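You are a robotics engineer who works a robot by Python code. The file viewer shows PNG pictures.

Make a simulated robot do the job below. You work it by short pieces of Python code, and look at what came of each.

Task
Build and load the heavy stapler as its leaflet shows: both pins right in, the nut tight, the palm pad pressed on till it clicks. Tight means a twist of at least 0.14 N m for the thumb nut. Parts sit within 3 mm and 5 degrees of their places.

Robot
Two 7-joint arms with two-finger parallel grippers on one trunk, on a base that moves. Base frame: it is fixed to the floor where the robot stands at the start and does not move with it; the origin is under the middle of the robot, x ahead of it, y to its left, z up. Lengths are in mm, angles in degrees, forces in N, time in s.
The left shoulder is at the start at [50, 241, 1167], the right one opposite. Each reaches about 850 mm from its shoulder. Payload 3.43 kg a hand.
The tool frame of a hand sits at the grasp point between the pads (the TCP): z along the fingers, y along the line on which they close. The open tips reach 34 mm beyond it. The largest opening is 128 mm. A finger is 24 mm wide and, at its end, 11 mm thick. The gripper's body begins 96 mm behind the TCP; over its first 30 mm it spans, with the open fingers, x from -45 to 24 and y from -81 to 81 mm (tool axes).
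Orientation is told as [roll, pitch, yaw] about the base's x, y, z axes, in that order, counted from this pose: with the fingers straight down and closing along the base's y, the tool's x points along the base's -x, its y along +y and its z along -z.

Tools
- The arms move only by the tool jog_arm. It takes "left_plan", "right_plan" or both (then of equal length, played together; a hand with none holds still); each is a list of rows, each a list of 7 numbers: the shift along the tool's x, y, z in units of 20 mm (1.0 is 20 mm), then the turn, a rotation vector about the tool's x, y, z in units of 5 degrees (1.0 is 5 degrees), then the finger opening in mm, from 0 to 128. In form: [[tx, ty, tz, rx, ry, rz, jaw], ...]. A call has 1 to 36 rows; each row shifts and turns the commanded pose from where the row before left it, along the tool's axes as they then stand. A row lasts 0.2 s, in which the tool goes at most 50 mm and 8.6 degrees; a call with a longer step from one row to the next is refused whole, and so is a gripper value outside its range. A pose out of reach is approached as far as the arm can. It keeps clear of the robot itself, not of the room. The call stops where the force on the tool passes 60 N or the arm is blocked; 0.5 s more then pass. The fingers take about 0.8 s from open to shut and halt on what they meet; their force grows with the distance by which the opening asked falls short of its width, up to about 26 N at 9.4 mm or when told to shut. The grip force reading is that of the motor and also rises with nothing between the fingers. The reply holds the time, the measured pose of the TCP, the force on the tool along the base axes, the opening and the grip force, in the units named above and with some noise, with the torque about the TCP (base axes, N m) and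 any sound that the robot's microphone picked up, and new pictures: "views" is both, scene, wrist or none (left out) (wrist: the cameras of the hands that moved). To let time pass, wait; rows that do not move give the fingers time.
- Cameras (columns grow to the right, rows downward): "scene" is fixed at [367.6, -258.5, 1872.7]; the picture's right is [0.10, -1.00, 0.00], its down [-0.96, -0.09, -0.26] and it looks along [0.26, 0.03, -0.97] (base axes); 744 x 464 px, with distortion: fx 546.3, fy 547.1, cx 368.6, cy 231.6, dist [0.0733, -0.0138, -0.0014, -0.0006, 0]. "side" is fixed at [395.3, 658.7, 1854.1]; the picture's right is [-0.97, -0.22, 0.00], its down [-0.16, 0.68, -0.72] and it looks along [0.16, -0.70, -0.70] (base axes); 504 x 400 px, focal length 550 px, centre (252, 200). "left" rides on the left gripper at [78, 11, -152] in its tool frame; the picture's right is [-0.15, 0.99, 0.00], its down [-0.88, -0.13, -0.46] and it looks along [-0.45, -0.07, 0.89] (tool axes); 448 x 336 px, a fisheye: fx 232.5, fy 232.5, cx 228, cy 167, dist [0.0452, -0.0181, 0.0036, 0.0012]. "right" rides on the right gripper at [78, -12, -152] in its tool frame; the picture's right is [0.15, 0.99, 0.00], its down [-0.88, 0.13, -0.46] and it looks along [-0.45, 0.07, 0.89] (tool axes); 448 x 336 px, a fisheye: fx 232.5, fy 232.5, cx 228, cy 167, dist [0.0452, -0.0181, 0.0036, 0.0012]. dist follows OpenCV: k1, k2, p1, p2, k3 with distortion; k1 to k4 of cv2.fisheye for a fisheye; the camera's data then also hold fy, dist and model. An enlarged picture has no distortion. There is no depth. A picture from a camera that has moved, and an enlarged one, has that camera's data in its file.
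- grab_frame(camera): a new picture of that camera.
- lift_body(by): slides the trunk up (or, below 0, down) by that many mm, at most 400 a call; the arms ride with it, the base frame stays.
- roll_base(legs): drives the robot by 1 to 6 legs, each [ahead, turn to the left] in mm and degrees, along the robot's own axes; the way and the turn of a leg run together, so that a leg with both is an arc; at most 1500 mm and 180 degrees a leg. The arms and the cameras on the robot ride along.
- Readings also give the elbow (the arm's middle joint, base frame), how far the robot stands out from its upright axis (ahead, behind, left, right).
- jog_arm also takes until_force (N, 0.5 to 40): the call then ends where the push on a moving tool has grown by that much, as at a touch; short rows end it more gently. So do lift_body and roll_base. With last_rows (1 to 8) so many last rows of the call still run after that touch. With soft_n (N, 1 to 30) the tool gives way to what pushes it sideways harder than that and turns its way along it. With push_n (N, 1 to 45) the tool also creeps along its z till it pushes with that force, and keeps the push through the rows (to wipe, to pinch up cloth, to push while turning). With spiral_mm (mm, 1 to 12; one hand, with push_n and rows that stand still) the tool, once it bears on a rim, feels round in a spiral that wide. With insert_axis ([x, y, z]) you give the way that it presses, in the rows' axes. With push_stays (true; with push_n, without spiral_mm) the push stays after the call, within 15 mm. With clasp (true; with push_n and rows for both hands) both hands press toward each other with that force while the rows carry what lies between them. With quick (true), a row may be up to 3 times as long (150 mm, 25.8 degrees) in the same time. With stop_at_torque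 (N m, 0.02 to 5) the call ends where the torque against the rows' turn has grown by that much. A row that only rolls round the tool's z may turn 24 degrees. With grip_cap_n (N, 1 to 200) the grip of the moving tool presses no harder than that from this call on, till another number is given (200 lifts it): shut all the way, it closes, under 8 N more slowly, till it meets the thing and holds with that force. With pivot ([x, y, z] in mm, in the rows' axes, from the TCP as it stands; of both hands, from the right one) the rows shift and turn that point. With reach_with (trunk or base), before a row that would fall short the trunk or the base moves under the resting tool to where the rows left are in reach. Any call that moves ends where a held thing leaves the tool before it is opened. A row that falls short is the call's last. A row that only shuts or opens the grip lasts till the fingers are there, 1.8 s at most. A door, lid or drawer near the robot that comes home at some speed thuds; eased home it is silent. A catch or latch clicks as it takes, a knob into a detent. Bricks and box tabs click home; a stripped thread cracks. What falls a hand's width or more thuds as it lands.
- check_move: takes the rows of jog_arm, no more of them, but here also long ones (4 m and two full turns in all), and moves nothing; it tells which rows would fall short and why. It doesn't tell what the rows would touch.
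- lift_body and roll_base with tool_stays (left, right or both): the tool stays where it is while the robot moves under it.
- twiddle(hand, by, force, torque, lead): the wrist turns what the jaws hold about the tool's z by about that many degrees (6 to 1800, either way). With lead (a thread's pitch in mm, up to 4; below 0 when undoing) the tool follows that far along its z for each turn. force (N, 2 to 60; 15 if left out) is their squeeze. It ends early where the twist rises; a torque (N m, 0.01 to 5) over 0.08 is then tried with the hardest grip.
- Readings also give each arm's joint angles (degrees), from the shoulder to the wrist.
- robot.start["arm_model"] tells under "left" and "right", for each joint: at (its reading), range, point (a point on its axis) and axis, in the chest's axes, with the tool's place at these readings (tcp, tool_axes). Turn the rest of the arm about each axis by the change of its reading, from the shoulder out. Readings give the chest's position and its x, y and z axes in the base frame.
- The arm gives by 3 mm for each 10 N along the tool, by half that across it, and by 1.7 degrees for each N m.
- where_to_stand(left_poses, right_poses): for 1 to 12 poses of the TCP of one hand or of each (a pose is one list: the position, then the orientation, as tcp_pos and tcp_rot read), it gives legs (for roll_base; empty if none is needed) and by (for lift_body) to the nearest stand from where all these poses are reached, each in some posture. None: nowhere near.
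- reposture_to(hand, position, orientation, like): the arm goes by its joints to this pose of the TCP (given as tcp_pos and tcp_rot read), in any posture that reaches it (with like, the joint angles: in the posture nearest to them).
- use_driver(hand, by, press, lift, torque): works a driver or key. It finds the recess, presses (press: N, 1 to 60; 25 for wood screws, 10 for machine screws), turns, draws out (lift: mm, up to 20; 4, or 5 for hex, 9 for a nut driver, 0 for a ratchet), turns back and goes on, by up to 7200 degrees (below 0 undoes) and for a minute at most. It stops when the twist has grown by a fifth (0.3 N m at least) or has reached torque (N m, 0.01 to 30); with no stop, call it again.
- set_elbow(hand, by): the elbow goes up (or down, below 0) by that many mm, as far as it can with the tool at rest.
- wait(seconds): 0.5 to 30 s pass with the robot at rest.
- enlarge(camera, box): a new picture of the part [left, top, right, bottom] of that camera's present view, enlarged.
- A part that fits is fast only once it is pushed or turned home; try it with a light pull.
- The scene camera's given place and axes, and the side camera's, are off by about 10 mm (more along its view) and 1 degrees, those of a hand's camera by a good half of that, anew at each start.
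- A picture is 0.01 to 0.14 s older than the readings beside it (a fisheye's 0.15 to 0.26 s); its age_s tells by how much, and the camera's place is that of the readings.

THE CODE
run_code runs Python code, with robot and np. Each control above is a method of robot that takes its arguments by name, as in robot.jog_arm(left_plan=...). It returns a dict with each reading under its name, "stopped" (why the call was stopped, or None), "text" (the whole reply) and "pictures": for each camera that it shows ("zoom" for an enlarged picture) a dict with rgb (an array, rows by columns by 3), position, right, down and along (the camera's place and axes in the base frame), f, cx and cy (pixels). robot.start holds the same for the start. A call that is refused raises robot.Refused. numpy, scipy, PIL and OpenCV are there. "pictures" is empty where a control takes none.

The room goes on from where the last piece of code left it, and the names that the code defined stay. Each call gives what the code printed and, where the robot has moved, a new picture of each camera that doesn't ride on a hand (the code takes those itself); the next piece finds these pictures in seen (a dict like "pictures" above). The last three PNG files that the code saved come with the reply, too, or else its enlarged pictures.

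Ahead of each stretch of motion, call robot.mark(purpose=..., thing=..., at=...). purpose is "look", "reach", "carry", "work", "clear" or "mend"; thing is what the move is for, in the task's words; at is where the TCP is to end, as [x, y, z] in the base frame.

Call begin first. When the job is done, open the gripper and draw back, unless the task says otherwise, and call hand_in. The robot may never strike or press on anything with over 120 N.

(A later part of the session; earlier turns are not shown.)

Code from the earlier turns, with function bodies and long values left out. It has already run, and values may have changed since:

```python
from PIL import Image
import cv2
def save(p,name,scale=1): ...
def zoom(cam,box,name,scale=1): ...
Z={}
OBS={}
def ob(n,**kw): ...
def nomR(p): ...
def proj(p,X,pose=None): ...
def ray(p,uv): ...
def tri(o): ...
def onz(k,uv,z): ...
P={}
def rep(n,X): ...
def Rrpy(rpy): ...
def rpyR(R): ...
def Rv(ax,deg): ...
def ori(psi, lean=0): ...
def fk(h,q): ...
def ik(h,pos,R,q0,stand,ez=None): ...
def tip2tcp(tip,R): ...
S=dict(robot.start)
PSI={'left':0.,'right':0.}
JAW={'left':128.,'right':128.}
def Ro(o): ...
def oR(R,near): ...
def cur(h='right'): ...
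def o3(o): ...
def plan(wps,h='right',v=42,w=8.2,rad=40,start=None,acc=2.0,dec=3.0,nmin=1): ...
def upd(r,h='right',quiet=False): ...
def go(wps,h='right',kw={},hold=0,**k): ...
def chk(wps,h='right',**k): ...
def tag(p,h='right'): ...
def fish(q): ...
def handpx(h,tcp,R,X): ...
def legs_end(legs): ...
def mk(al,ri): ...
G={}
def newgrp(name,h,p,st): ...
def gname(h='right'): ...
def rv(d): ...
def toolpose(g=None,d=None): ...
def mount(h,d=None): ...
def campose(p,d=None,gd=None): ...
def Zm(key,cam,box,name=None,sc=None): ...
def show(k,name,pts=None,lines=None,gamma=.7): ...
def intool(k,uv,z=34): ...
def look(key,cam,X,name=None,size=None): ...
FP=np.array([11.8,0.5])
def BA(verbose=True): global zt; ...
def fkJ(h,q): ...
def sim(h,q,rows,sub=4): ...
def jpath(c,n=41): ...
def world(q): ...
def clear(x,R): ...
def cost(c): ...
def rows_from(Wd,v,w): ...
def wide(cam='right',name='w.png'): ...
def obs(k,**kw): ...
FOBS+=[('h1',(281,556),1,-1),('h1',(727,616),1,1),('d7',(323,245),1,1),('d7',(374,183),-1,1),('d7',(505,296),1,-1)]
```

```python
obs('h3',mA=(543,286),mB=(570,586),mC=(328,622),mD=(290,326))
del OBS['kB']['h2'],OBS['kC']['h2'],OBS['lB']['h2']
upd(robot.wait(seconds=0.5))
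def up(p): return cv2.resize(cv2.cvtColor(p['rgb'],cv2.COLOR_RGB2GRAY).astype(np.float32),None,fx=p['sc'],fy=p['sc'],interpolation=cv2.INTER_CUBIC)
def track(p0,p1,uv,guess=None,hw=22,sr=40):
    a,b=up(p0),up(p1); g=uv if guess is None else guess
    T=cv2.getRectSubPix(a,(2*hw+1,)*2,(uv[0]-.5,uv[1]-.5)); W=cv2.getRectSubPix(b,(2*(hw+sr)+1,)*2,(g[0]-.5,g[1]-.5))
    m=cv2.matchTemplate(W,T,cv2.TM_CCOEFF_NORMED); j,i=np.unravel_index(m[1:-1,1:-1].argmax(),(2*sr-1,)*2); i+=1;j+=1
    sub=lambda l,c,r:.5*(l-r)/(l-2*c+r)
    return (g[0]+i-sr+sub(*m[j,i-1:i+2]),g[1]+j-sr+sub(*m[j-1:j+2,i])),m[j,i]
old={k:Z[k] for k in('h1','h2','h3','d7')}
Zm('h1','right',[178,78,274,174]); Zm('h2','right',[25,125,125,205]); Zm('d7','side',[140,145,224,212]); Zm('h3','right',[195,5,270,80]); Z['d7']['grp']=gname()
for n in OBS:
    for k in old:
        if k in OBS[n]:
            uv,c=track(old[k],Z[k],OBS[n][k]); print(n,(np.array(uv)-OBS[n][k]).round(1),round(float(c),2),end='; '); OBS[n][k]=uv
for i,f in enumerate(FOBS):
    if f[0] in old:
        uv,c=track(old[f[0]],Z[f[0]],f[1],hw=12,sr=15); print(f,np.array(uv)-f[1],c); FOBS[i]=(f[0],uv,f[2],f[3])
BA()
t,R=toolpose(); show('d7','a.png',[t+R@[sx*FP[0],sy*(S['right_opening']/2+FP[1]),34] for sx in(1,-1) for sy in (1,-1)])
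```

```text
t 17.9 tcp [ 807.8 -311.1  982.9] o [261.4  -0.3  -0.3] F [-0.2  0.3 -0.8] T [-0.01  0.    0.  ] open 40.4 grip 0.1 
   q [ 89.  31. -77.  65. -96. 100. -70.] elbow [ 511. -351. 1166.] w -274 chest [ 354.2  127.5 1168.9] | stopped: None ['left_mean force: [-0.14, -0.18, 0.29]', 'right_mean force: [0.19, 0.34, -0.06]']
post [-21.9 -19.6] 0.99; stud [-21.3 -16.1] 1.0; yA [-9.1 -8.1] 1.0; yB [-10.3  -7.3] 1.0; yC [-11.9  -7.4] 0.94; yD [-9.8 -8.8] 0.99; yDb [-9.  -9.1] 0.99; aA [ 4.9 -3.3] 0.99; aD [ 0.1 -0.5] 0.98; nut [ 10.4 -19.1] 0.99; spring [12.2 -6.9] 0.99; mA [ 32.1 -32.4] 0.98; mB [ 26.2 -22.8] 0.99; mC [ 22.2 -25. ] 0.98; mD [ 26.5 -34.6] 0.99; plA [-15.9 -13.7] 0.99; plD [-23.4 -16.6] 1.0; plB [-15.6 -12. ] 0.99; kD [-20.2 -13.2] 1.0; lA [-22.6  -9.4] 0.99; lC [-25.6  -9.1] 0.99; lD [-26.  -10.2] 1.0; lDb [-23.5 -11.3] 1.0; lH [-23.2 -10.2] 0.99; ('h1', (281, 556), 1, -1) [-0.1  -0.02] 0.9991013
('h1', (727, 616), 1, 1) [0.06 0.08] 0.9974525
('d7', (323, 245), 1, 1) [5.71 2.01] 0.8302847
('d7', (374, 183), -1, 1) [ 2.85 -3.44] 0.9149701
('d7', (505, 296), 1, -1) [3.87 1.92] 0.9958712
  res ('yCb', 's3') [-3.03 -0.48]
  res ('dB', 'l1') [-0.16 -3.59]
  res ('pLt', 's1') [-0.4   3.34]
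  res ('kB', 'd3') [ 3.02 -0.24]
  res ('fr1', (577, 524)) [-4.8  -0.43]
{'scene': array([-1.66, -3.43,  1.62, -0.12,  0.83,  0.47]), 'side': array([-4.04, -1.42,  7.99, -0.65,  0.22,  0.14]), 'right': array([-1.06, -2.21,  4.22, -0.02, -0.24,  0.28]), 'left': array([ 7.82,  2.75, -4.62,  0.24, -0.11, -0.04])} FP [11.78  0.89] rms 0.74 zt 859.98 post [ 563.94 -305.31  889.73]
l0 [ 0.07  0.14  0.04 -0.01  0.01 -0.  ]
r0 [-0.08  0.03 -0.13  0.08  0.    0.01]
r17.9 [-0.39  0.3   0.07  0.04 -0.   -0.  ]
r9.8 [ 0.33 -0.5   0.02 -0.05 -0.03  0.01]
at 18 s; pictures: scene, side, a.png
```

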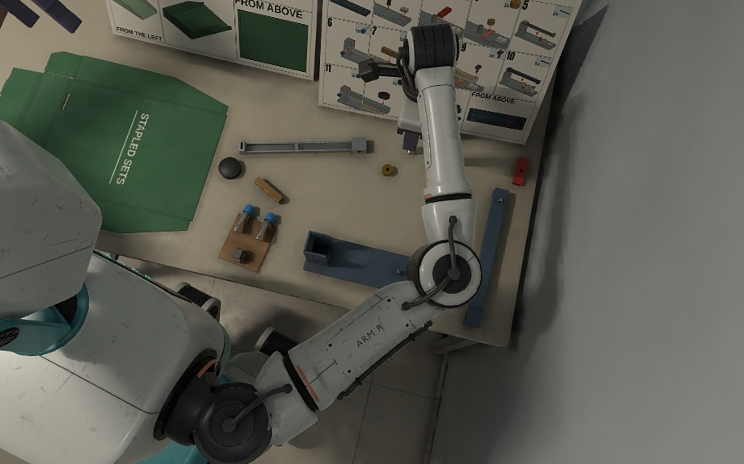

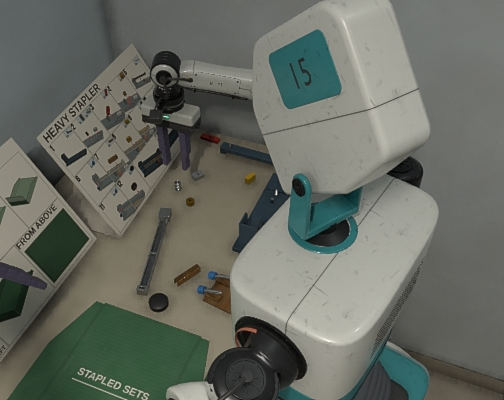

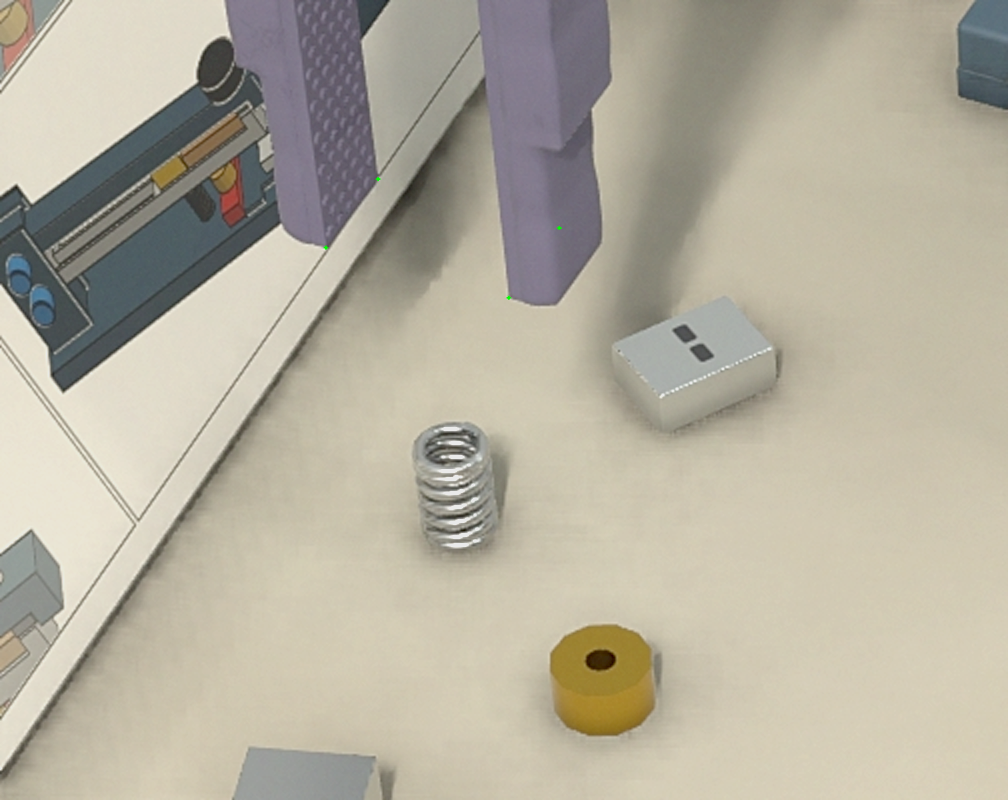

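```python
FOBS=[f for f in FOBS if not(f[0]=='fr1' and f[2]==-1)]
def est(h='right'):
    if gname(h) not in G: newgrp(gname(h),h,robot.grab_frame(camera=h)['pictures'][h],S)
    t,R=toolpose(gname(h)); return t,oR(R,PSI[h]),R
def mv(wps,h='right',**k): return go(wps,h,start=est(h)[:2],**k)
def settle(h='right'):
    r=upd(robot.wait(seconds=0.5),h,quiet=True); t,o,R=est(h); print('   est',t,o,'meanF',r.get(h+'_mean force'),'open',S[h+'_opening'])
def jaw(j,h='right',n=1,**kw):
    r=robot.jog_arm(**{h+'_plan':[[0]*6+[float(j)]]*n},**kw); JAW[h]=j; return upd(r,h)
def mark(p,t,at): robot.mark(purpose=p,thing=t,at=[round(float(a),1) for a in at])
U=np.array([0,0,1.])
print(P['spring'])
g=np.r_[P['spring'][:2],872+34]
mark('reach','spring',g)
mv([(g+U*35,261.5,30),(g,261.5,28)],v=25,rad=15); settle()
look('h4','right',P['spring'],None); t,R=toolpose(); show('h4','a.png',[P['spring'],t+R@[0,0,20.5]])
```

```text
[ 813.97 -314.31  884.77]
t 19.6 tcp [ 814.4 -315.3  906.7] o [261.4   0.4   0.2] F [-0.6 -0.2 -0.7] T [-0.04  0.    0.04] open 27.4 grip 0.1 
   q [ 82.  30. -80.  62. -99.  93. -72.] elbow [ 515. -343. 1133.] w -265 chest [ 354.2  127.5 1168.9] | stopped: None ["right joints allow a turn about the tool's z of: [260.0, -100.0]"]
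   est [ 814.47 -315.51  906.98] [261.46   0.36   0.21] meanF [-0.29, -0.01, 0.07] open 27.4
at 20 s; pictures: scene, side, a.png
```

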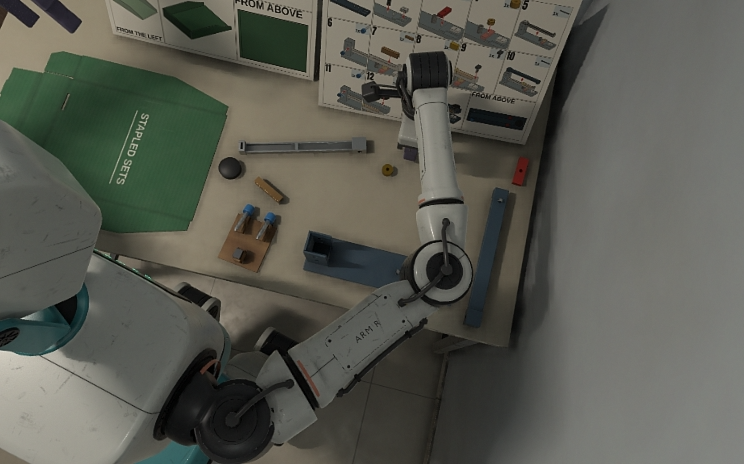

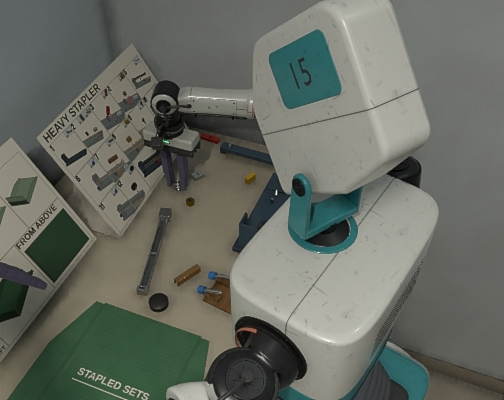

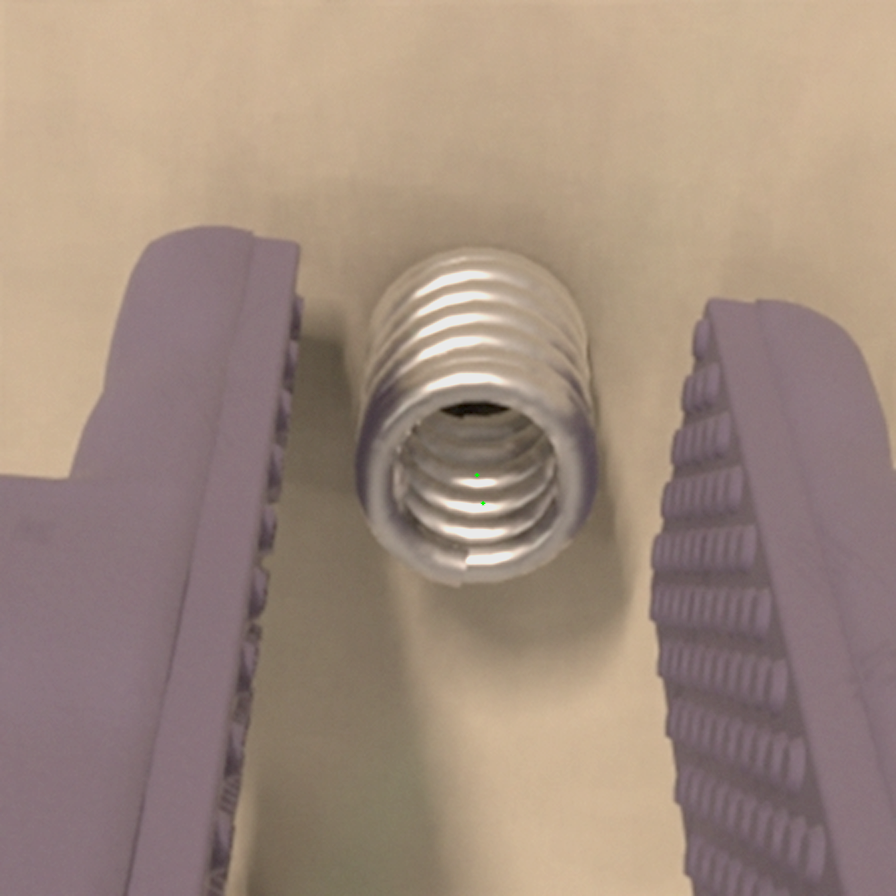

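```python
obs('h4',spring=(477,477)); FOBS+=[('h4',(300,242),1,-1),('h4',(708,297),1,1)]
print(intool('h4',(477,477),22.2))
mark('reach','spring',g); jaw(0,grip_cap_n=14)
tp=np.r_[P['post'][:2],P['post'][2]+6+47]
mark('carry','spring',tp)
t0=est()[0]
mv([(t0+U*60,261.5,None),(tp+U*25,261.5,None,25),(tp,261.5,None)]); settle()
look('h5','right',P['post'],'a.png'); wide()
look('s8','scene',P['post'],'b.png')
```

```text
[ 1.11 -0.58 22.2 ]
t 21.5 tcp [ 814.4 -315.4  907. ] o [261.4   0.4   0.2] F [-0.3  0.1 -0.5] T [-0.01  0.05  0.  ] open 16.1 grip 12.8 
   q [ 82.  30. -80.  62. -99.  93. -72.] elbow [ 515. -343. 1133.] w -265 chest [ 354.2  127.5 1168.9] | stopped: None ['left_mean force: [0.03, -0.09, 0.19]', 'right_mean force: [0.15, 0.05, 0.0]', "right joints allow a turn about the tool's z of: [260.0, -100.0]"]
t 24.0 tcp [ 562.5 -306.7  944. ] o [261.9  -0.2   0.4] F [ 0.8 -0.1 -0.3] T [ 0.04  0.02 -0.06] open 15.8 grip 12.9 
   q [ 77.  75. -73. 125. -90.  96. -55.] elbow [ 288. -425. 1150.] w -379 chest [ 354.2  127.5 1168.9] | stopped: None ["right joints allow a turn about the tool's z of: [220.0, -110.0]"]
   est [ 563.32 -306.39  943.71] [261.95  -0.17   0.27] meanF [-0.33, 0.04, -0.4] open 15.8
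at 25 s; pictures: scene, side, a.png, w.png, b.png
```

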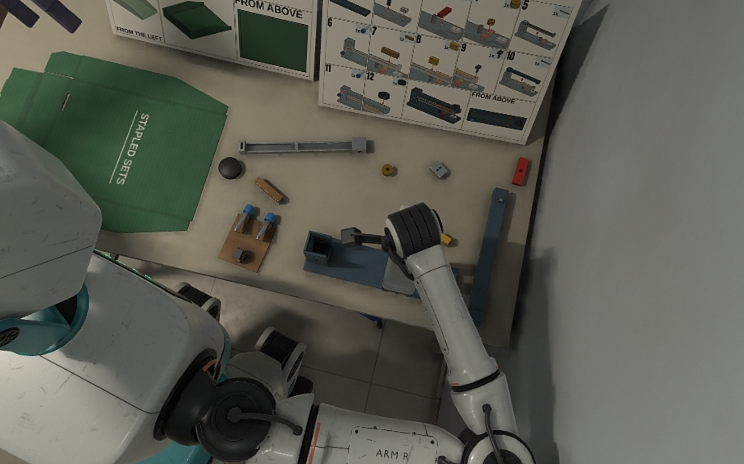

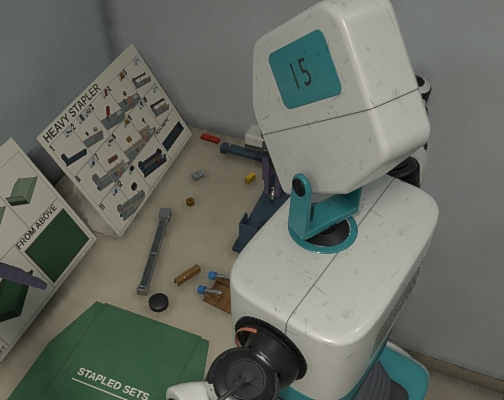

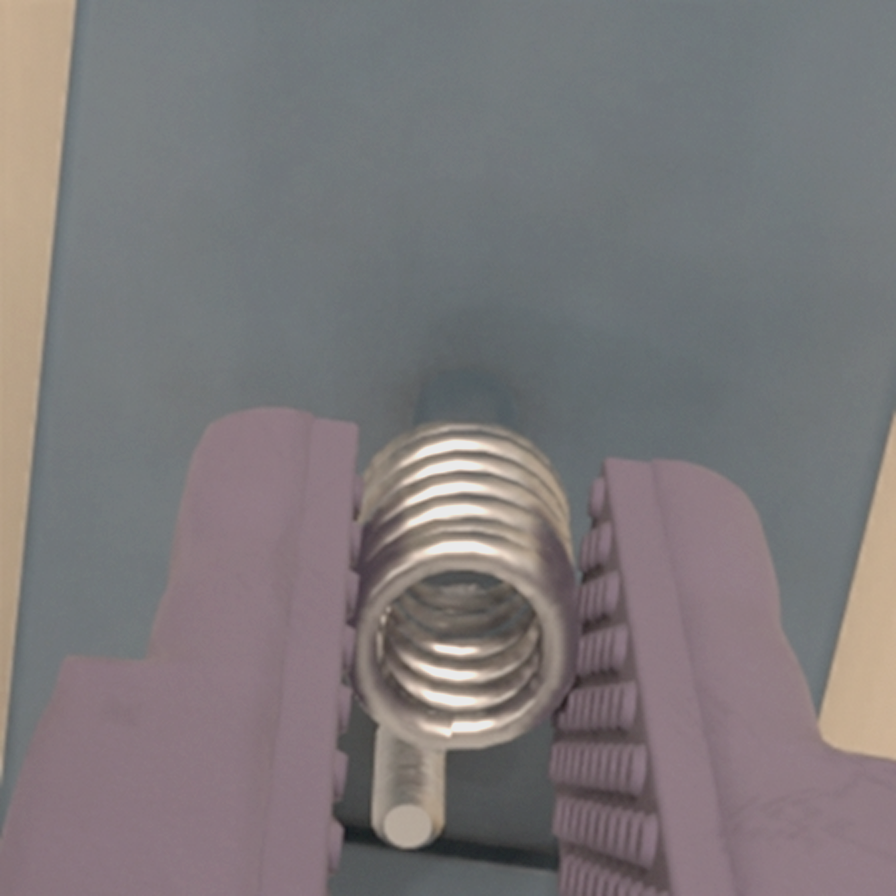

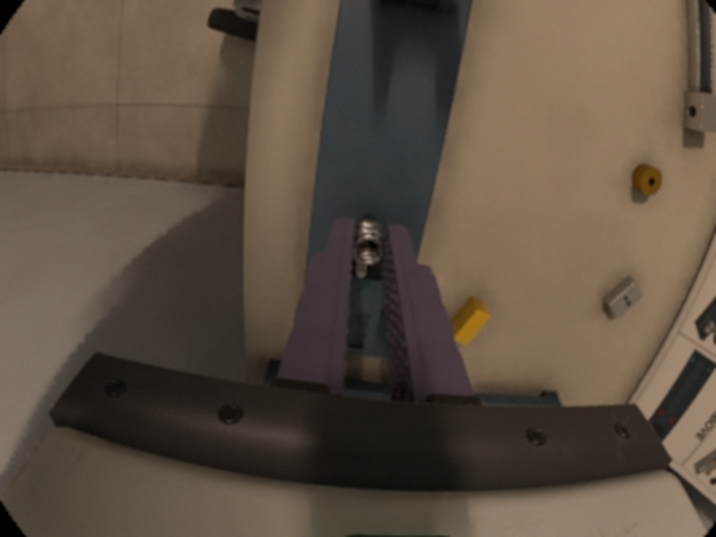

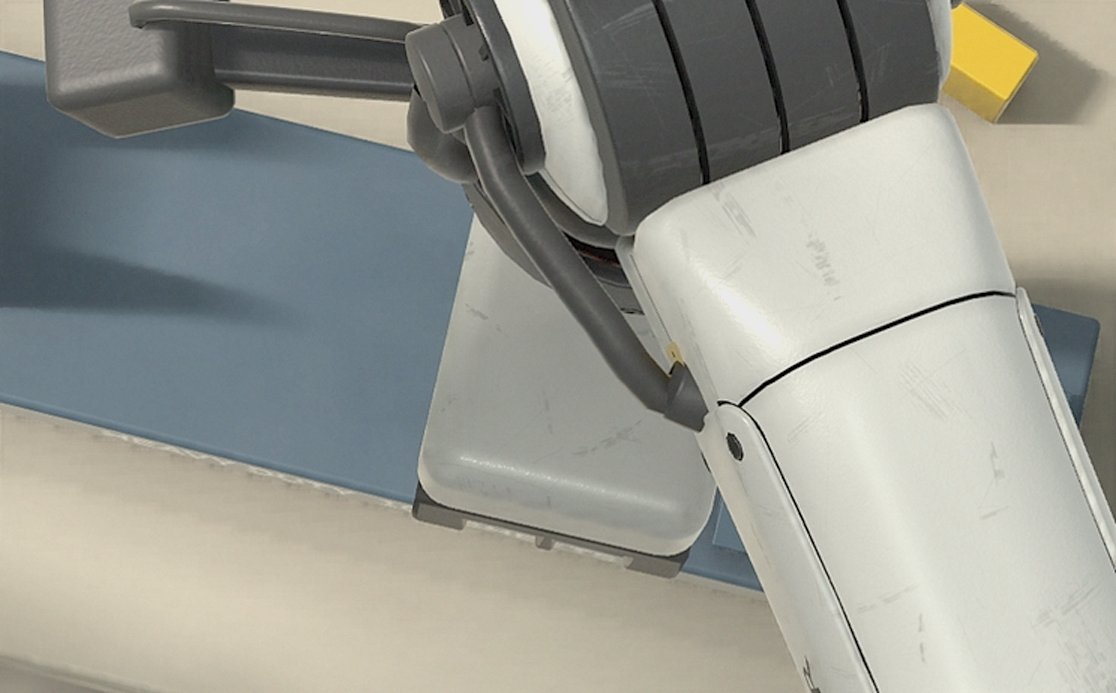

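```python
MOS=[]
def mosaic(items,name='m.png',hw=40,cols=6):
    global MOS; MOS=[]; T=4*hw; rows=-(-len(items)//cols); M=np.zeros((rows*T,cols*T,3),np.uint8)
    for i,(k,n) in enumerate(items):
        p=Z[k]; uv=proj(p,P[n]); s=2*p['sc']
        A=np.array([[s,0,T/2-uv[0]*2+s/2-.5],[0,s,T/2-uv[1]*2+s/2-.5]])
        im=cv2.warpAffine(p['rgb'],A,(T,T),flags=cv2.INTER_CUBIC).astype(float); l,h=np.percentile(im,[1,99.5]); im=(np.clip((im-l*.6)/(h-l*.6+1),0,1)**.8*235).astype(np.uint8)
        cv2.putText(im,n,(2,13),0,.5,(0,255,0),1); im[0]=im[:,0]=0; im[T//2-1:T//2+1,T//2-1:T//2+1]=(0,255,0)
        y,x=divmod(i,cols); M[y*T:y*T+T,x*T:x*T+T]=im; MOS.append((k,n,uv,np.array([x*T+T/2,y*T+T/2])))
    Image.fromarray(M).save(name)
def mpick(**kw):
    for k,n,uv,c in MOS:
        if n in kw: OBS[n][k]=tuple(uv+(np.array(kw[n])-c)/2)
NK=[100]
def survey(groups,cam='right',name='m.png'):
    it=[]
    for ns in groups:
        NK[0]+=1;k='h%d'%NK[0]; ns=ns.split(); look(k,cam,np.mean([P[n] for n in ns],0)); it+=[(k,n) for n in ns]
    mosaic(it,name)
obs('h5',stud=(407,826)); FOBS+=[('h5',(359,423),1,-1),('h5',(605,457),1,1)]
survey(['yA yB yD yDb','aA aB aC aD am1 am2','nut mH'])
look('d8','side',P['post']+U*10,'b.png')
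```

```text
at 25 s; pictures: m.png, b.png
```

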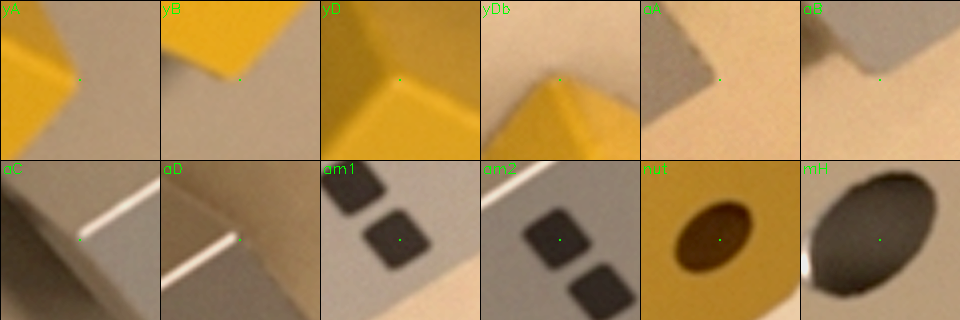

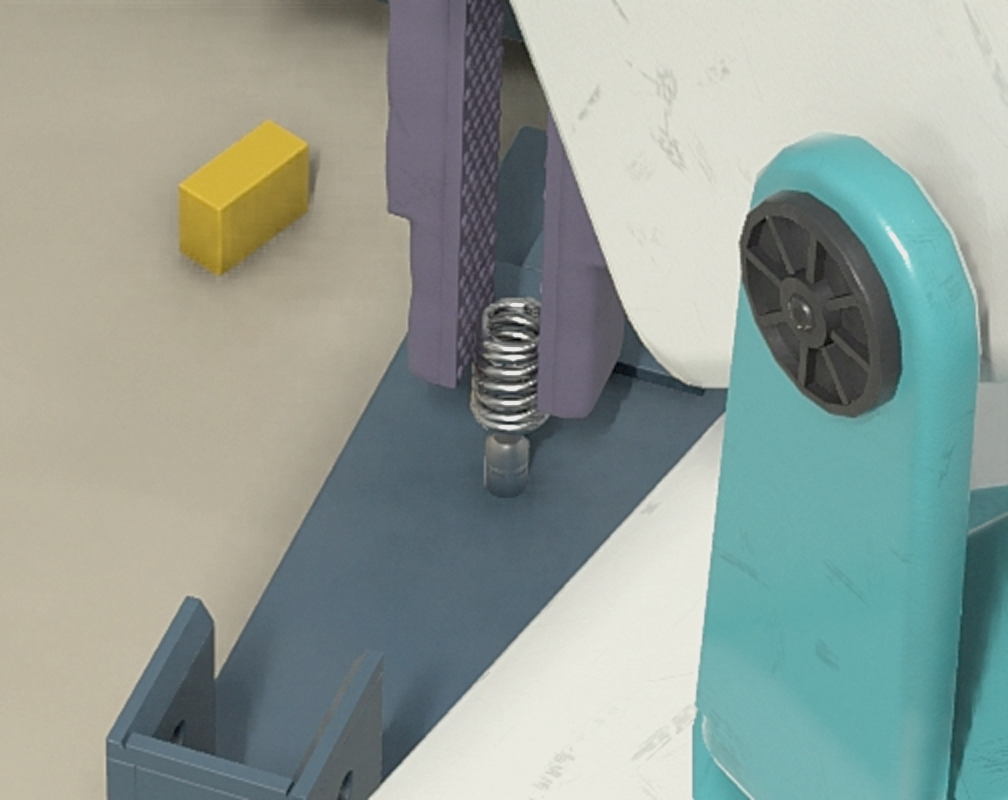

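```python
mpick(yA=(80,81),yB=(234,83),yD=(398,76),yDb=(556,69),aA=(718,78),aB=(873,77),aC=(79,236),aD=(237,236),am1=(396.5,239),am2=(557,239),nut=(714,237),mH=(873,234))
Z['d8']['grp']=gname(); FOBS+=[('d8',(456,388),1,1),('d8',(538,411),1,-1)]
BA()
t,o,R=est(); sp=intool('h5',(467,653),22.2); print(sp); spb=np.r_[sp[:2],47]; print(t+R@spb,P['post'])
Rn=Ro([261.5,.3,.2]); tg=np.r_[P['post'][:2],P['post'][2]+2]-Rn@spb
mark('carry','spring',tg-U*16)
mv([(tg,[261.5,.3,.2],None,1),(tg-U*18,None,None)] if False else [(tg,[261.5,.3,.2],None,1),(tg-U*18,[261.5,.3,.2],None)],v=3,kw=dict(until_force=4)); settle()
look('d9','side',P['post']+U*10,'b.png')
```

```text
res ('dB', 'l1') [-0.16 -3.58]
  res ('pLt', 's1') [-0.38  3.27]
  res ('kB', 'd3') [ 3.06 -0.25]
{'scene': array([-1.21, -4.28,  2.08, -0.17,  0.81,  0.45]), 'side': array([-4.36, -1.16,  8.96, -0.64,  0.23,  0.11]), 'right': array([-1.17, -1.99,  4.46,  0.02, -0.2 ,  0.26]), 'left': array([ 7.64,  2.98, -4.39,  0.27, -0.1 , -0.06])} FP [11.77  0.89] rms 0.73 zt 859.94 post [ 563.98 -305.36  889.76]
l0 [ 0.07  0.14  0.04 -0.01  0.02 -0.  ]
r0 [ 0.04 -0.13 -0.01  0.07 -0.01  0.  ]
r17.9 [-0.53  0.49  0.11  0.02  0.04 -0.01]
r20.1 [-0.16  0.28 -0.08  0.    0.    0.  ]
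r24.5 [ 0.1  -0.21 -0.04  0.03 -0.05 -0.01]
r9.8 [ 0.38 -0.59 -0.02 -0.06 -0.03 -0.  ]
[ 0.57  0.49 22.2 ]
[ 563.82 -305.91  896.67] [ 563.98 -305.36  889.76]
t 27.2 tcp [ 564.5 -306.9  921.3] o [261.3   0.4   0.2] F [ 0.2 -0.5  0.7] T [-0.03  0.03 -0.01] open 15.8 grip 12.6 
   q [ 74.  75. -75. 125. -93.  93. -54.] elbow [ 285. -423. 1148.] w -377 chest [ 354.2  127.5 1168.8] | stopped: stopped in row 11 (right hand): the force on the tool changed by as much as was asked; the commanded pose now lies on the row's line, as far along as the tool got ["right joints allow a turn about the tool's z of: [220.0, -110.0]", "stopped in row 11 (right hand): the force on the tool changed by as much as was asked; the commanded pose now lies on the row's line, as far along as the tool got"]
   est [ 564.31 -306.89  922.07] [261.39   0.34   0.18] meanF [-0.06, -0.03, 0.25] open 15.8
at 28 s; pictures: scene, side, b.png
```

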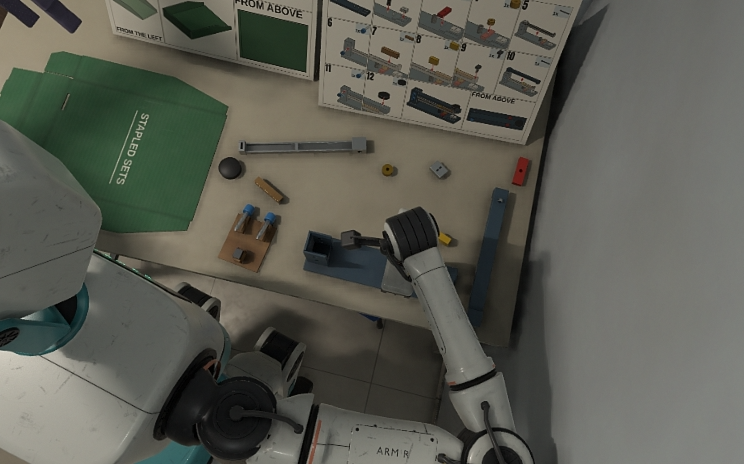

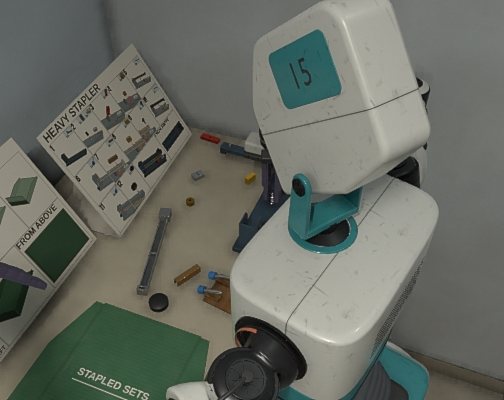

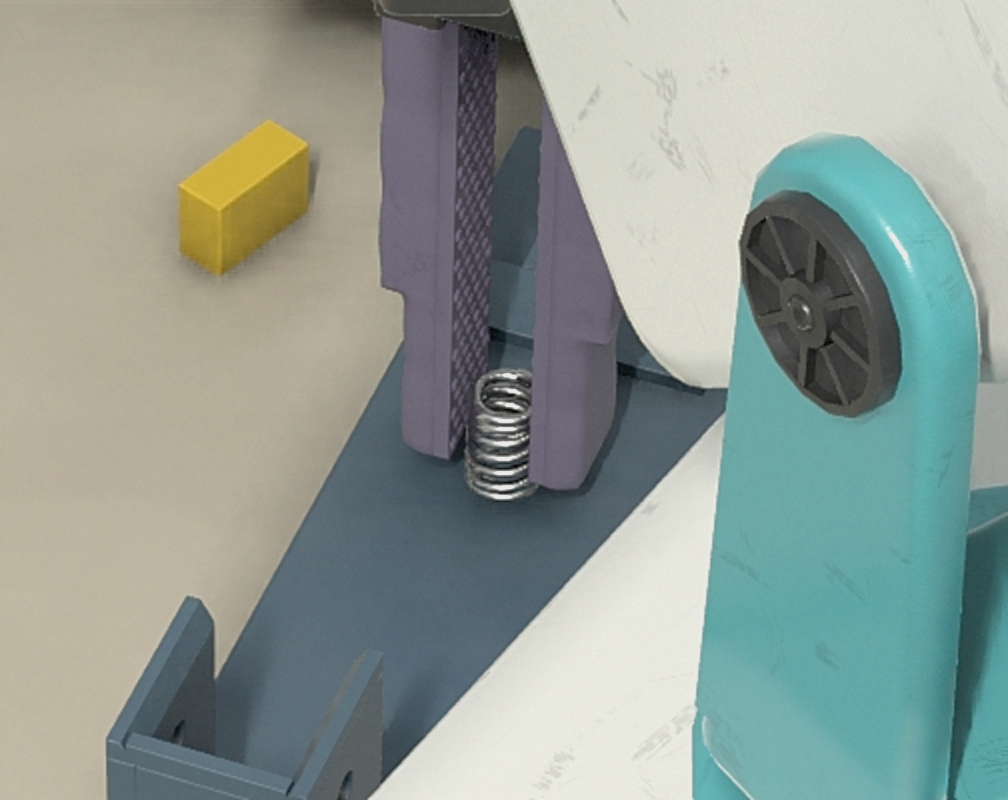

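```python
print('base top',tri(dict(d2=(651,822),s2=(219,428),l2=(848,379))))
def rect(ns):
    A,B,C,D=[P[n] for n in ns]; d=(B-A)+(C-D); e=(A-D)+(B-C)
    a1=np.degrees(np.arctan2(d[1],d[0])); a2=np.degrees(np.arctan2(e[1],e[0]))-90; a2+=360*round((a1-a2)/360)
    l,w=np.linalg.norm(d)/2,np.linalg.norm(e)/2
    return (A+B+C+D)/4,((a1*l*l+a2*w*w)/(l*l+w*w))%360,l,w
def R4(p): return rect([p+c for c in 'ABCD'])
for p in ('a','k','t','pl','r','y','s','d','m','n','l'): print(p,R4(p))
d=R4('k')[0]-R4('t')[0]; YS=np.degrees(np.arctan2(d[1],d[0]))%360; print(YS)
t0=est()[0]
mark('clear','spring',t0+U*40); jaw(30)
c,ya,_,_=R4('a'); g=np.r_[c[:2],865.3+34]
mark('reach','anvil',g)
mv([(t0+U*55,261.3,30,25),(g+U*60,ya,34,30),(g+U*12,ya,34)]); settle()
survey(['aA aB aC aD am1 am2','nut mH','rH rC rD']); wide()
```

```text
base top [ 570.22 -137.25  876.62]
a (array([ 777.28, -370.81,  871.05]), np.float64(226.99686222413808), np.float64(28.93942791323617), np.float64(20.916756834066422))
k (array([ 551.19, -386.29,  879.61]), np.float64(261.252892736076), np.float64(30.947841520708614), np.float64(22.62499212305986))
t (array([ 586.68, -160.1 ,  956.5 ]), np.float64(261.043584433138), np.float64(39.96466581564248), np.float64(39.58182106250415))
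pl (array([ 556.21, -354.24,  878.92]), np.float64(261.13277437501335), np.float64(19.62931138340966), np.float64(59.36057952855168))
r (array([ 788.54, -530.56,  869.21]), np.float64(256.64766146186184), np.float64(17.72098643958286), np.float64(55.63212929553665))
y (array([ 638.36, -384.91,  880.11]), np.float64(240.40945387701646), np.float64(28.878612512050548), np.float64(11.855689585086008))
s (array([704.48, -46.92, 875.95]), np.float64(234.36822494113102), np.float64(63.8140992387786), np.float64(12.671791416230032))
d (array([571.18, -11.09, 890.87]), np.float64(253.94891291395533), np.float64(13.392764191146345), np.float64(17.51703241753295))
m (array([ 813.28, -211.14,  879.41]), np.float64(276.4994697810304), np.float64(27.537402196453055), np.float64(26.427975092999656))
n (array([786.8 ,  15.43, 879.35]), np.float64(277.3343076176891), np.float64(11.639061554140525), np.float64(21.51341428380541))
l (array([ 493.88, -447.83,  884.76]), np.float64(259.84376731298573), np.float64(26.060082995722365), np.float64(27.785200242226423))
261.08345013025814
t 28.4 tcp [ 564.5 -306.9  921.3] o [261.3   0.4   0.2] F [ 0.6 -0.4  0.1] T [ 0.   -0.02  0.  ] open 30.1 grip 0.0 
   q [ 74.  75. -75. 125. -93.  93. -54.] elbow [ 285. -423. 1148.] w -377 chest [ 354.2  127.5 1168.9] | stopped: None ['left_mean force: [-0.03, 0.35, -0.14]', 'right_mean force: [0.23, -0.12, 0.07]', "right joints allow a turn about the tool's z of: [220.0, -110.0]"]
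t 30.9 tcp [ 775.6 -369.5  915.2] o [227.2  -0.1   0.1] F [0.7 0.2 0.3] T [ 0.   -0.01 -0.02] open 33.0 grip 0.2 
   q [ 81.  39. -77.  67. -99.  94. -42.] elbow [ 473. -376. 1131.] w -303 chest [ 354.8  127.  1166. ] | stopped: None ["right joints allow a turn about the tool's z of: [210.0, -130.0]"]
   est [ 776.04 -369.18  914.91] [227.15  -0.12   0.03] meanF [-0.01, -0.07, -0.42] open 33.0
at 31 s; pictures: scene, side, m.png, w.png
```

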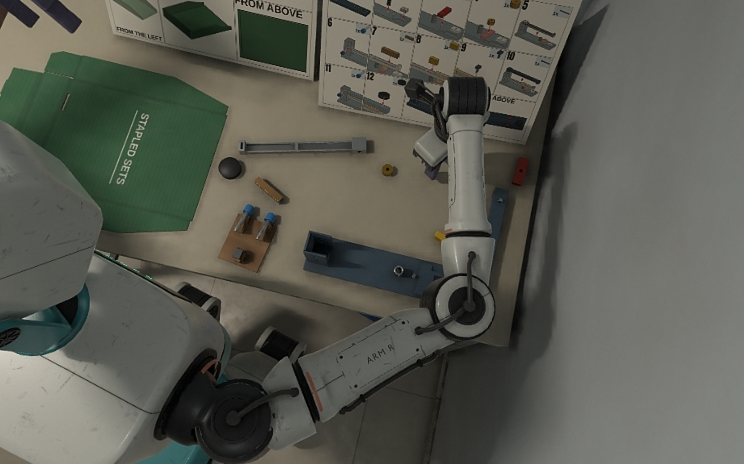

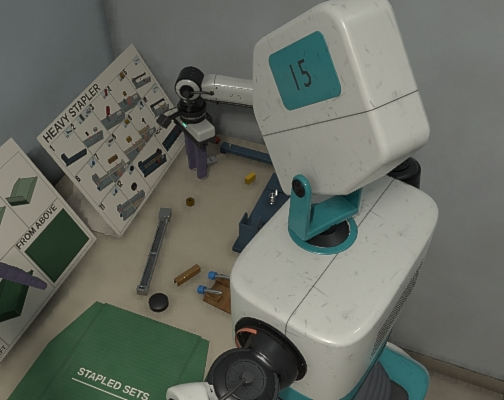

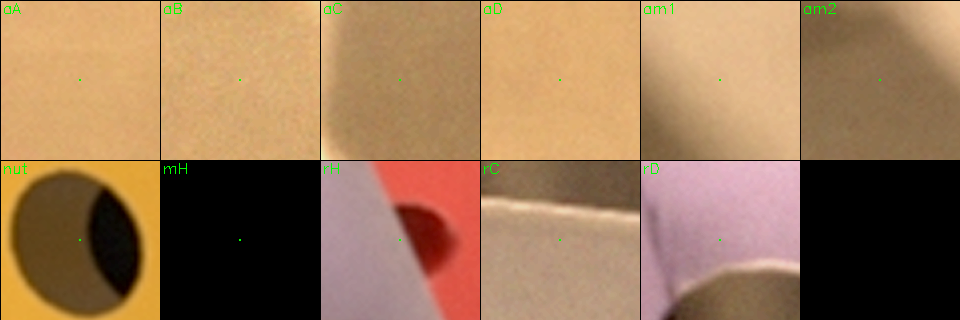

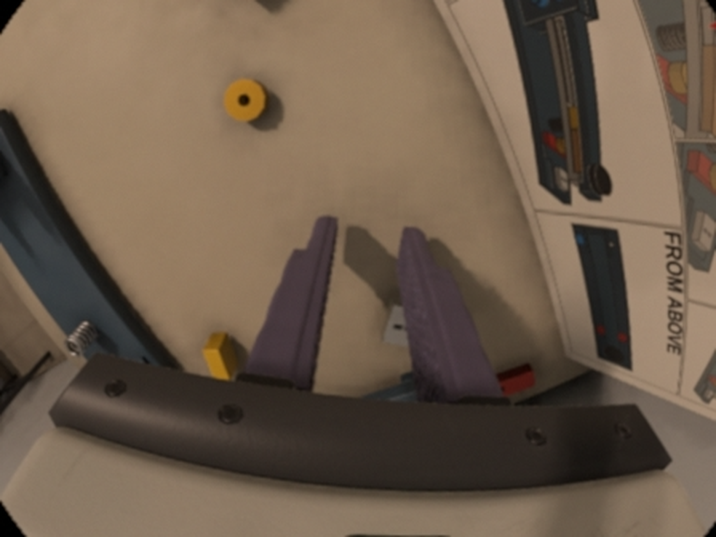

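```python
Zm('h6','right',[200,150,300,250],'a.png'); look('d10','side',P['am1'],'b.png'); wide('left','c.png')
print(S['text'])
```

```text
clock: 31.5
left_tcp_pos: [872.7, 283.4, 1129.3]
left_tcp_rot: [-30.0, -0.1, -22.1]
left_wrist_force: [-0.9, -0.2, 0.1]
left_mean force: [0.04, 0.03, -0.02]
left_torque: [-0.01, 0.0, 0.01]
left_opening: 128.0
left_finger_force: 0.0
left_joint angles: [105.0, 71.6, -78.1, 89.6, -56.0, 103.2, -150.4]
left_elbow: [702.3, 556.1, 1201.0]
right_tcp_pos: [775.9, -369.6, 915.0]
right_tcp_rot: [-0.1, 0.1, -132.9]
right_wrist_force: [-0.1, -0.4, -0.2]
right_mean force: [-0.01, -0.07, -0.42]
right_torque: [0.0, -0.02, 0.0]
right_opening: 33.0
right_finger_force: 0.1
right_joint angles: [81.1, 38.9, -76.6, 67.1, -99.3, 94.3, -42.2]
right_elbow: [473.3, -375.5, 1130.6]
trunk travel left (down, up): [-339.0, 62.0]
robot x, y, heading: [355.9, 124.6, -22.4]
stands out: [646.0, 280.0, 587.0, 487.0]
chest position: [354.8, 127.0, 1166.0]
chest axes: [[0.9267, -0.3759, 0.0], [0.3759, 0.9267, 0.0], [0.0, 0.0, 1.0]]
at 31 s; pictures: a.png, b.png, c.png
```

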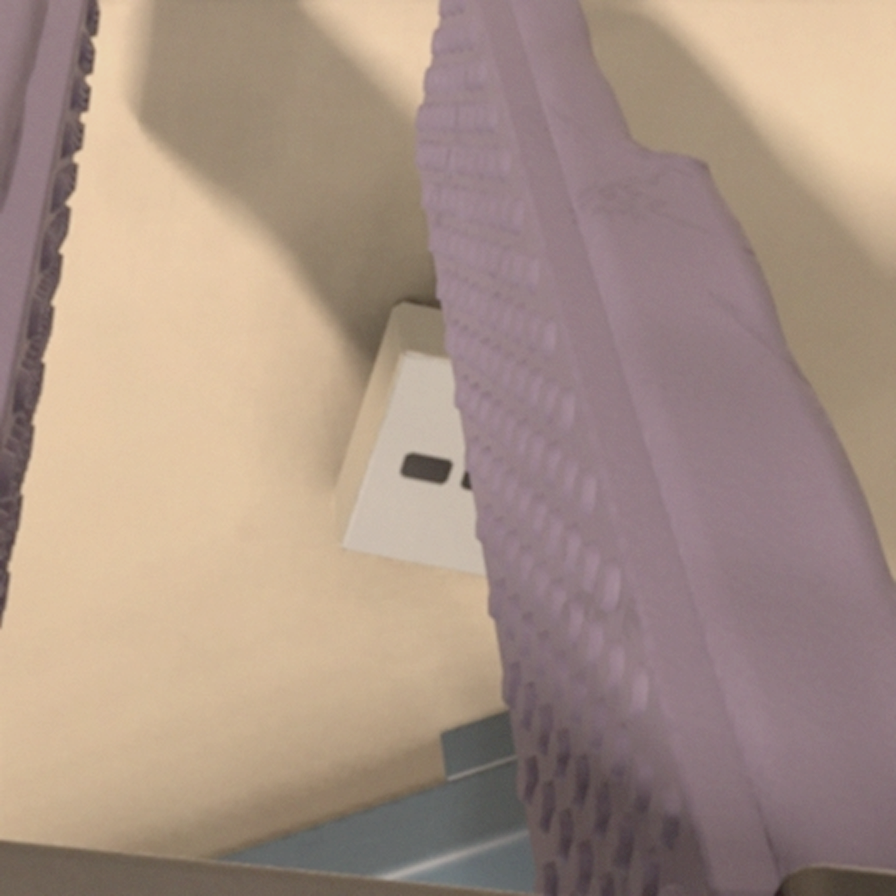

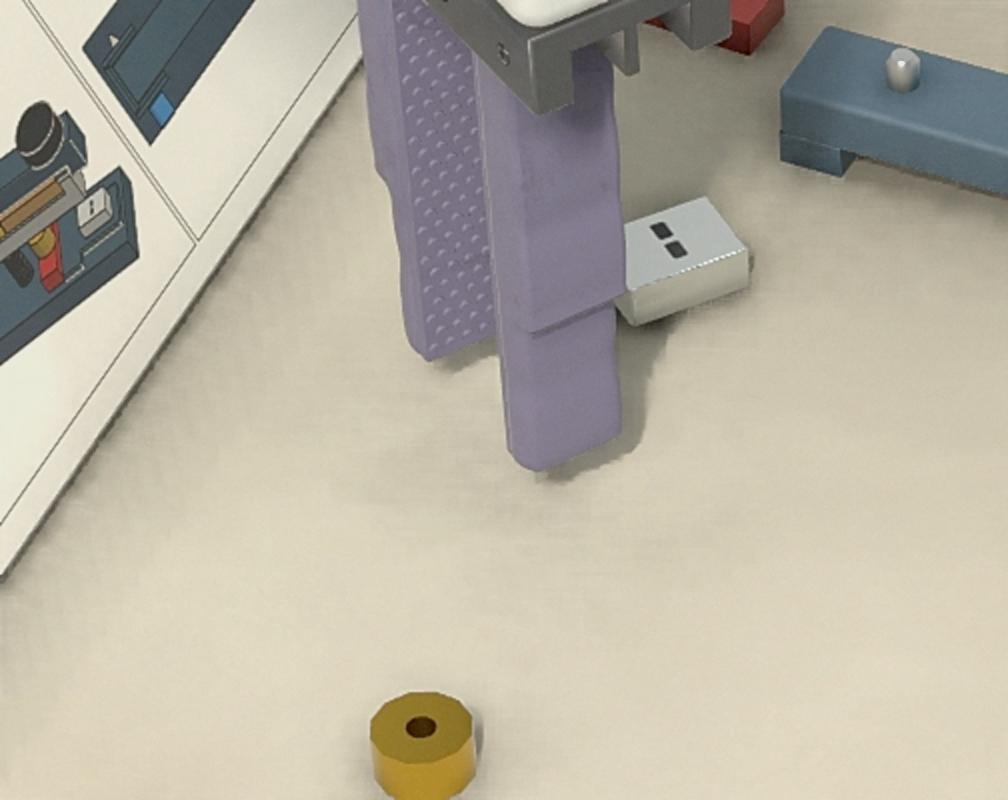

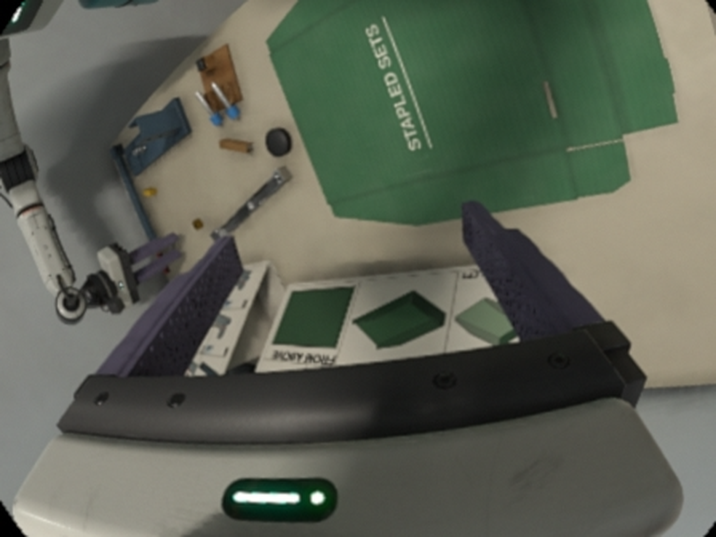

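```python
za=871.05
B_,C_,D_,m1,m2=[onz('d10',uv,za) for uv in[(706,197),(749,250),(630,292),(661,230),(676,249)]]
print(B_,C_,D_,m1,m2); print([onz('h6',uv,za) for uv in[(342,545),(404,349),(426,468)]])
def rigid2(src,dst):
    src=np.array(src);dst=np.array(dst); a=src-src.mean(0);b=dst-dst.mean(0)
    th=np.degrees(np.arctan2((a[:,0]*b[:,1]-a[:,1]*b[:,0]).sum(),(a[:,:2]*b[:,:2]).sum())); R=Rv(U,th); t=dst.mean(0)-R@src.mean(0); t[2]=0
    return R,t,th
R_,t_,th=rigid2([P[n] for n in('aB','aC','aD','am1','am2')],[B_,C_,D_,m1,m2])
for n in ('A','B','C','D','m1','m2'): P['a2'+n]=R_@P['a'+n]+t_; OBS['a2'+n]={}
c,ya,_,_=R4('a2'); print(c,ya,th)
g=np.r_[c[:2],865.3+34]
mark('mend','anvil',g)
mv([(g+U*15,ya,34)],v=25); settle()
survey(['a2A a2B a2C a2D a2m1 a2m2','nut'])
```

```text
[ 755.71 -450.59  871.05] [ 741.24 -434.87  871.05] [ 763.55 -414.98  871.05] [ 762.59 -437.15  871.05] [ 757.47 -431.54  871.05]
[array([ 741.9 , -435.26,  871.05]), array([ 763.45, -415.71,  871.05]), array([ 756.51, -431.38,  871.05])]
[ 759.55 -433.39  871.05] 221.40515764891163 -5.591704575226426
t 32.9 tcp [ 759.7 -433.2  910.8] o [221.2   0.3  -0.3] F [-0.5 -0.2 -0.1] T [-0.03  0.02  0.  ] open 33.0 grip 0.1 
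   q [  81.   42.  -76.   59. -100.   93.  -47.] elbow [ 465. -384. 1133.] w -312 chest [ 354.8  127.  1166. ] | stopped: None ["right joints allow a turn about the tool's z of: [220.0, -120.0]"]
   est [ 759.52 -433.19  910.57] [221.29   0.35  -0.34] meanF [0.06, -0.34, -0.39] open 33.0
at 33 s; pictures: scene, side, m.png
```

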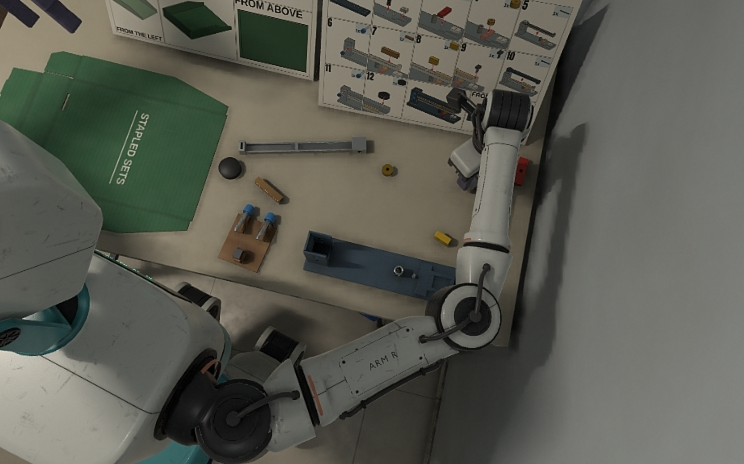

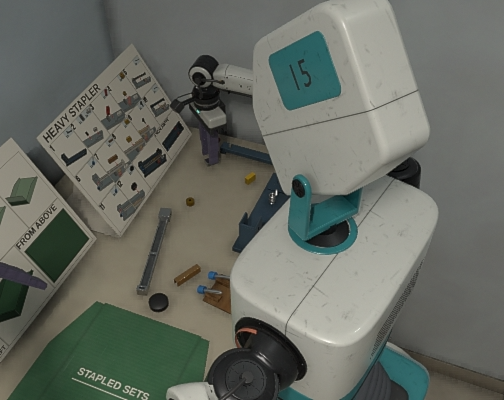

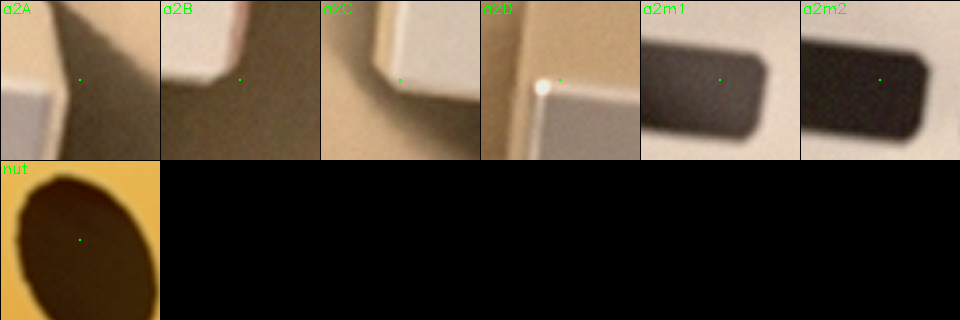

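```python
t,o,R=est(); g=np.r_[c[:2],865.5+34]+R@[-.3,-.5,0]
mark('reach','anvil',g)
mv([(g,ya,33)],v=8); jaw(0,grip_cap_n=16)
tg0=est(); print(tg0[:2]); look('h7','right',c,'a.png')
kc=R4('k')[0]; ZB=876.3; tp=np.r_[kc[:2],tg0[0][2]-860+ZB+3.4+7]
mark('carry','anvil',tp)
mv([(tg0[0]+U*60,ya,None,30),(tp+U*30,YS,None,20),(tp,YS,None)],dec=4); settle()
look('h8','right',kc,'b.png',90); survey(['yA yB yC yD yDb'])
```

```text
t 34.6 tcp [ 758.1 -433.6  900.2] o [221.4  -0.   -0. ] F [-0.4  0.2 -0.8] T [ 0.02  0.02 -0.02] open 33.0 grip 0.0 
   q [  80.   41.  -76.   58. -100.   92.  -48.] elbow [ 464. -381. 1129.] w -310 chest [ 354.8  127.  1166. ] | stopped: None ["right joints allow a turn about the tool's z of: [220.0, -120.0]"]
t 35.6 tcp [ 757.8 -433.7  900.2] o [221.4  -0.   -0. ] F [ 0.6 -0.5  0.3] T [-0.02 -0.01  0.02] open 21.5 grip 14.7 
   q [  80.   41.  -76.   58. -100.   92.  -48.] elbow [ 463. -378. 1127.] w -308 chest [ 354.8  127.  1166. ] | stopped: None ['left_mean force: [-0.05, 0.27, 0.02]', 'right_mean force: [-0.1, 0.24, 0.13]', "right joints allow a turn about the tool's z of: [220.0, -120.0]"]
(array([ 758.38, -433.02,  900.49]), array([221.38,  -0.  ,   0.1 ]))
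t 37.9 tcp [ 552.5 -388.7  928. ] o [260.8  -0.2   0.3] F [ 0.6  0.5 -0.3] T [-0.02  0.   -0.01] open 21.5 grip 14.8 
   q [ 74.  82. -73. 114. -91.  92. -71.] elbow [ 256. -420. 1151.] w -379 chest [ 354.8  126.9 1166. ] | stopped: None ["right joints allow a turn about the tool's z of: [240.0, -100.0]"]
   est [ 553.7  -387.95  928.29] [260.71  -0.22   0.15] meanF [-0.33, 0.53, -0.43] open 21.5
at 38 s; pictures: scene, side, a.png, b.png, m.png
```

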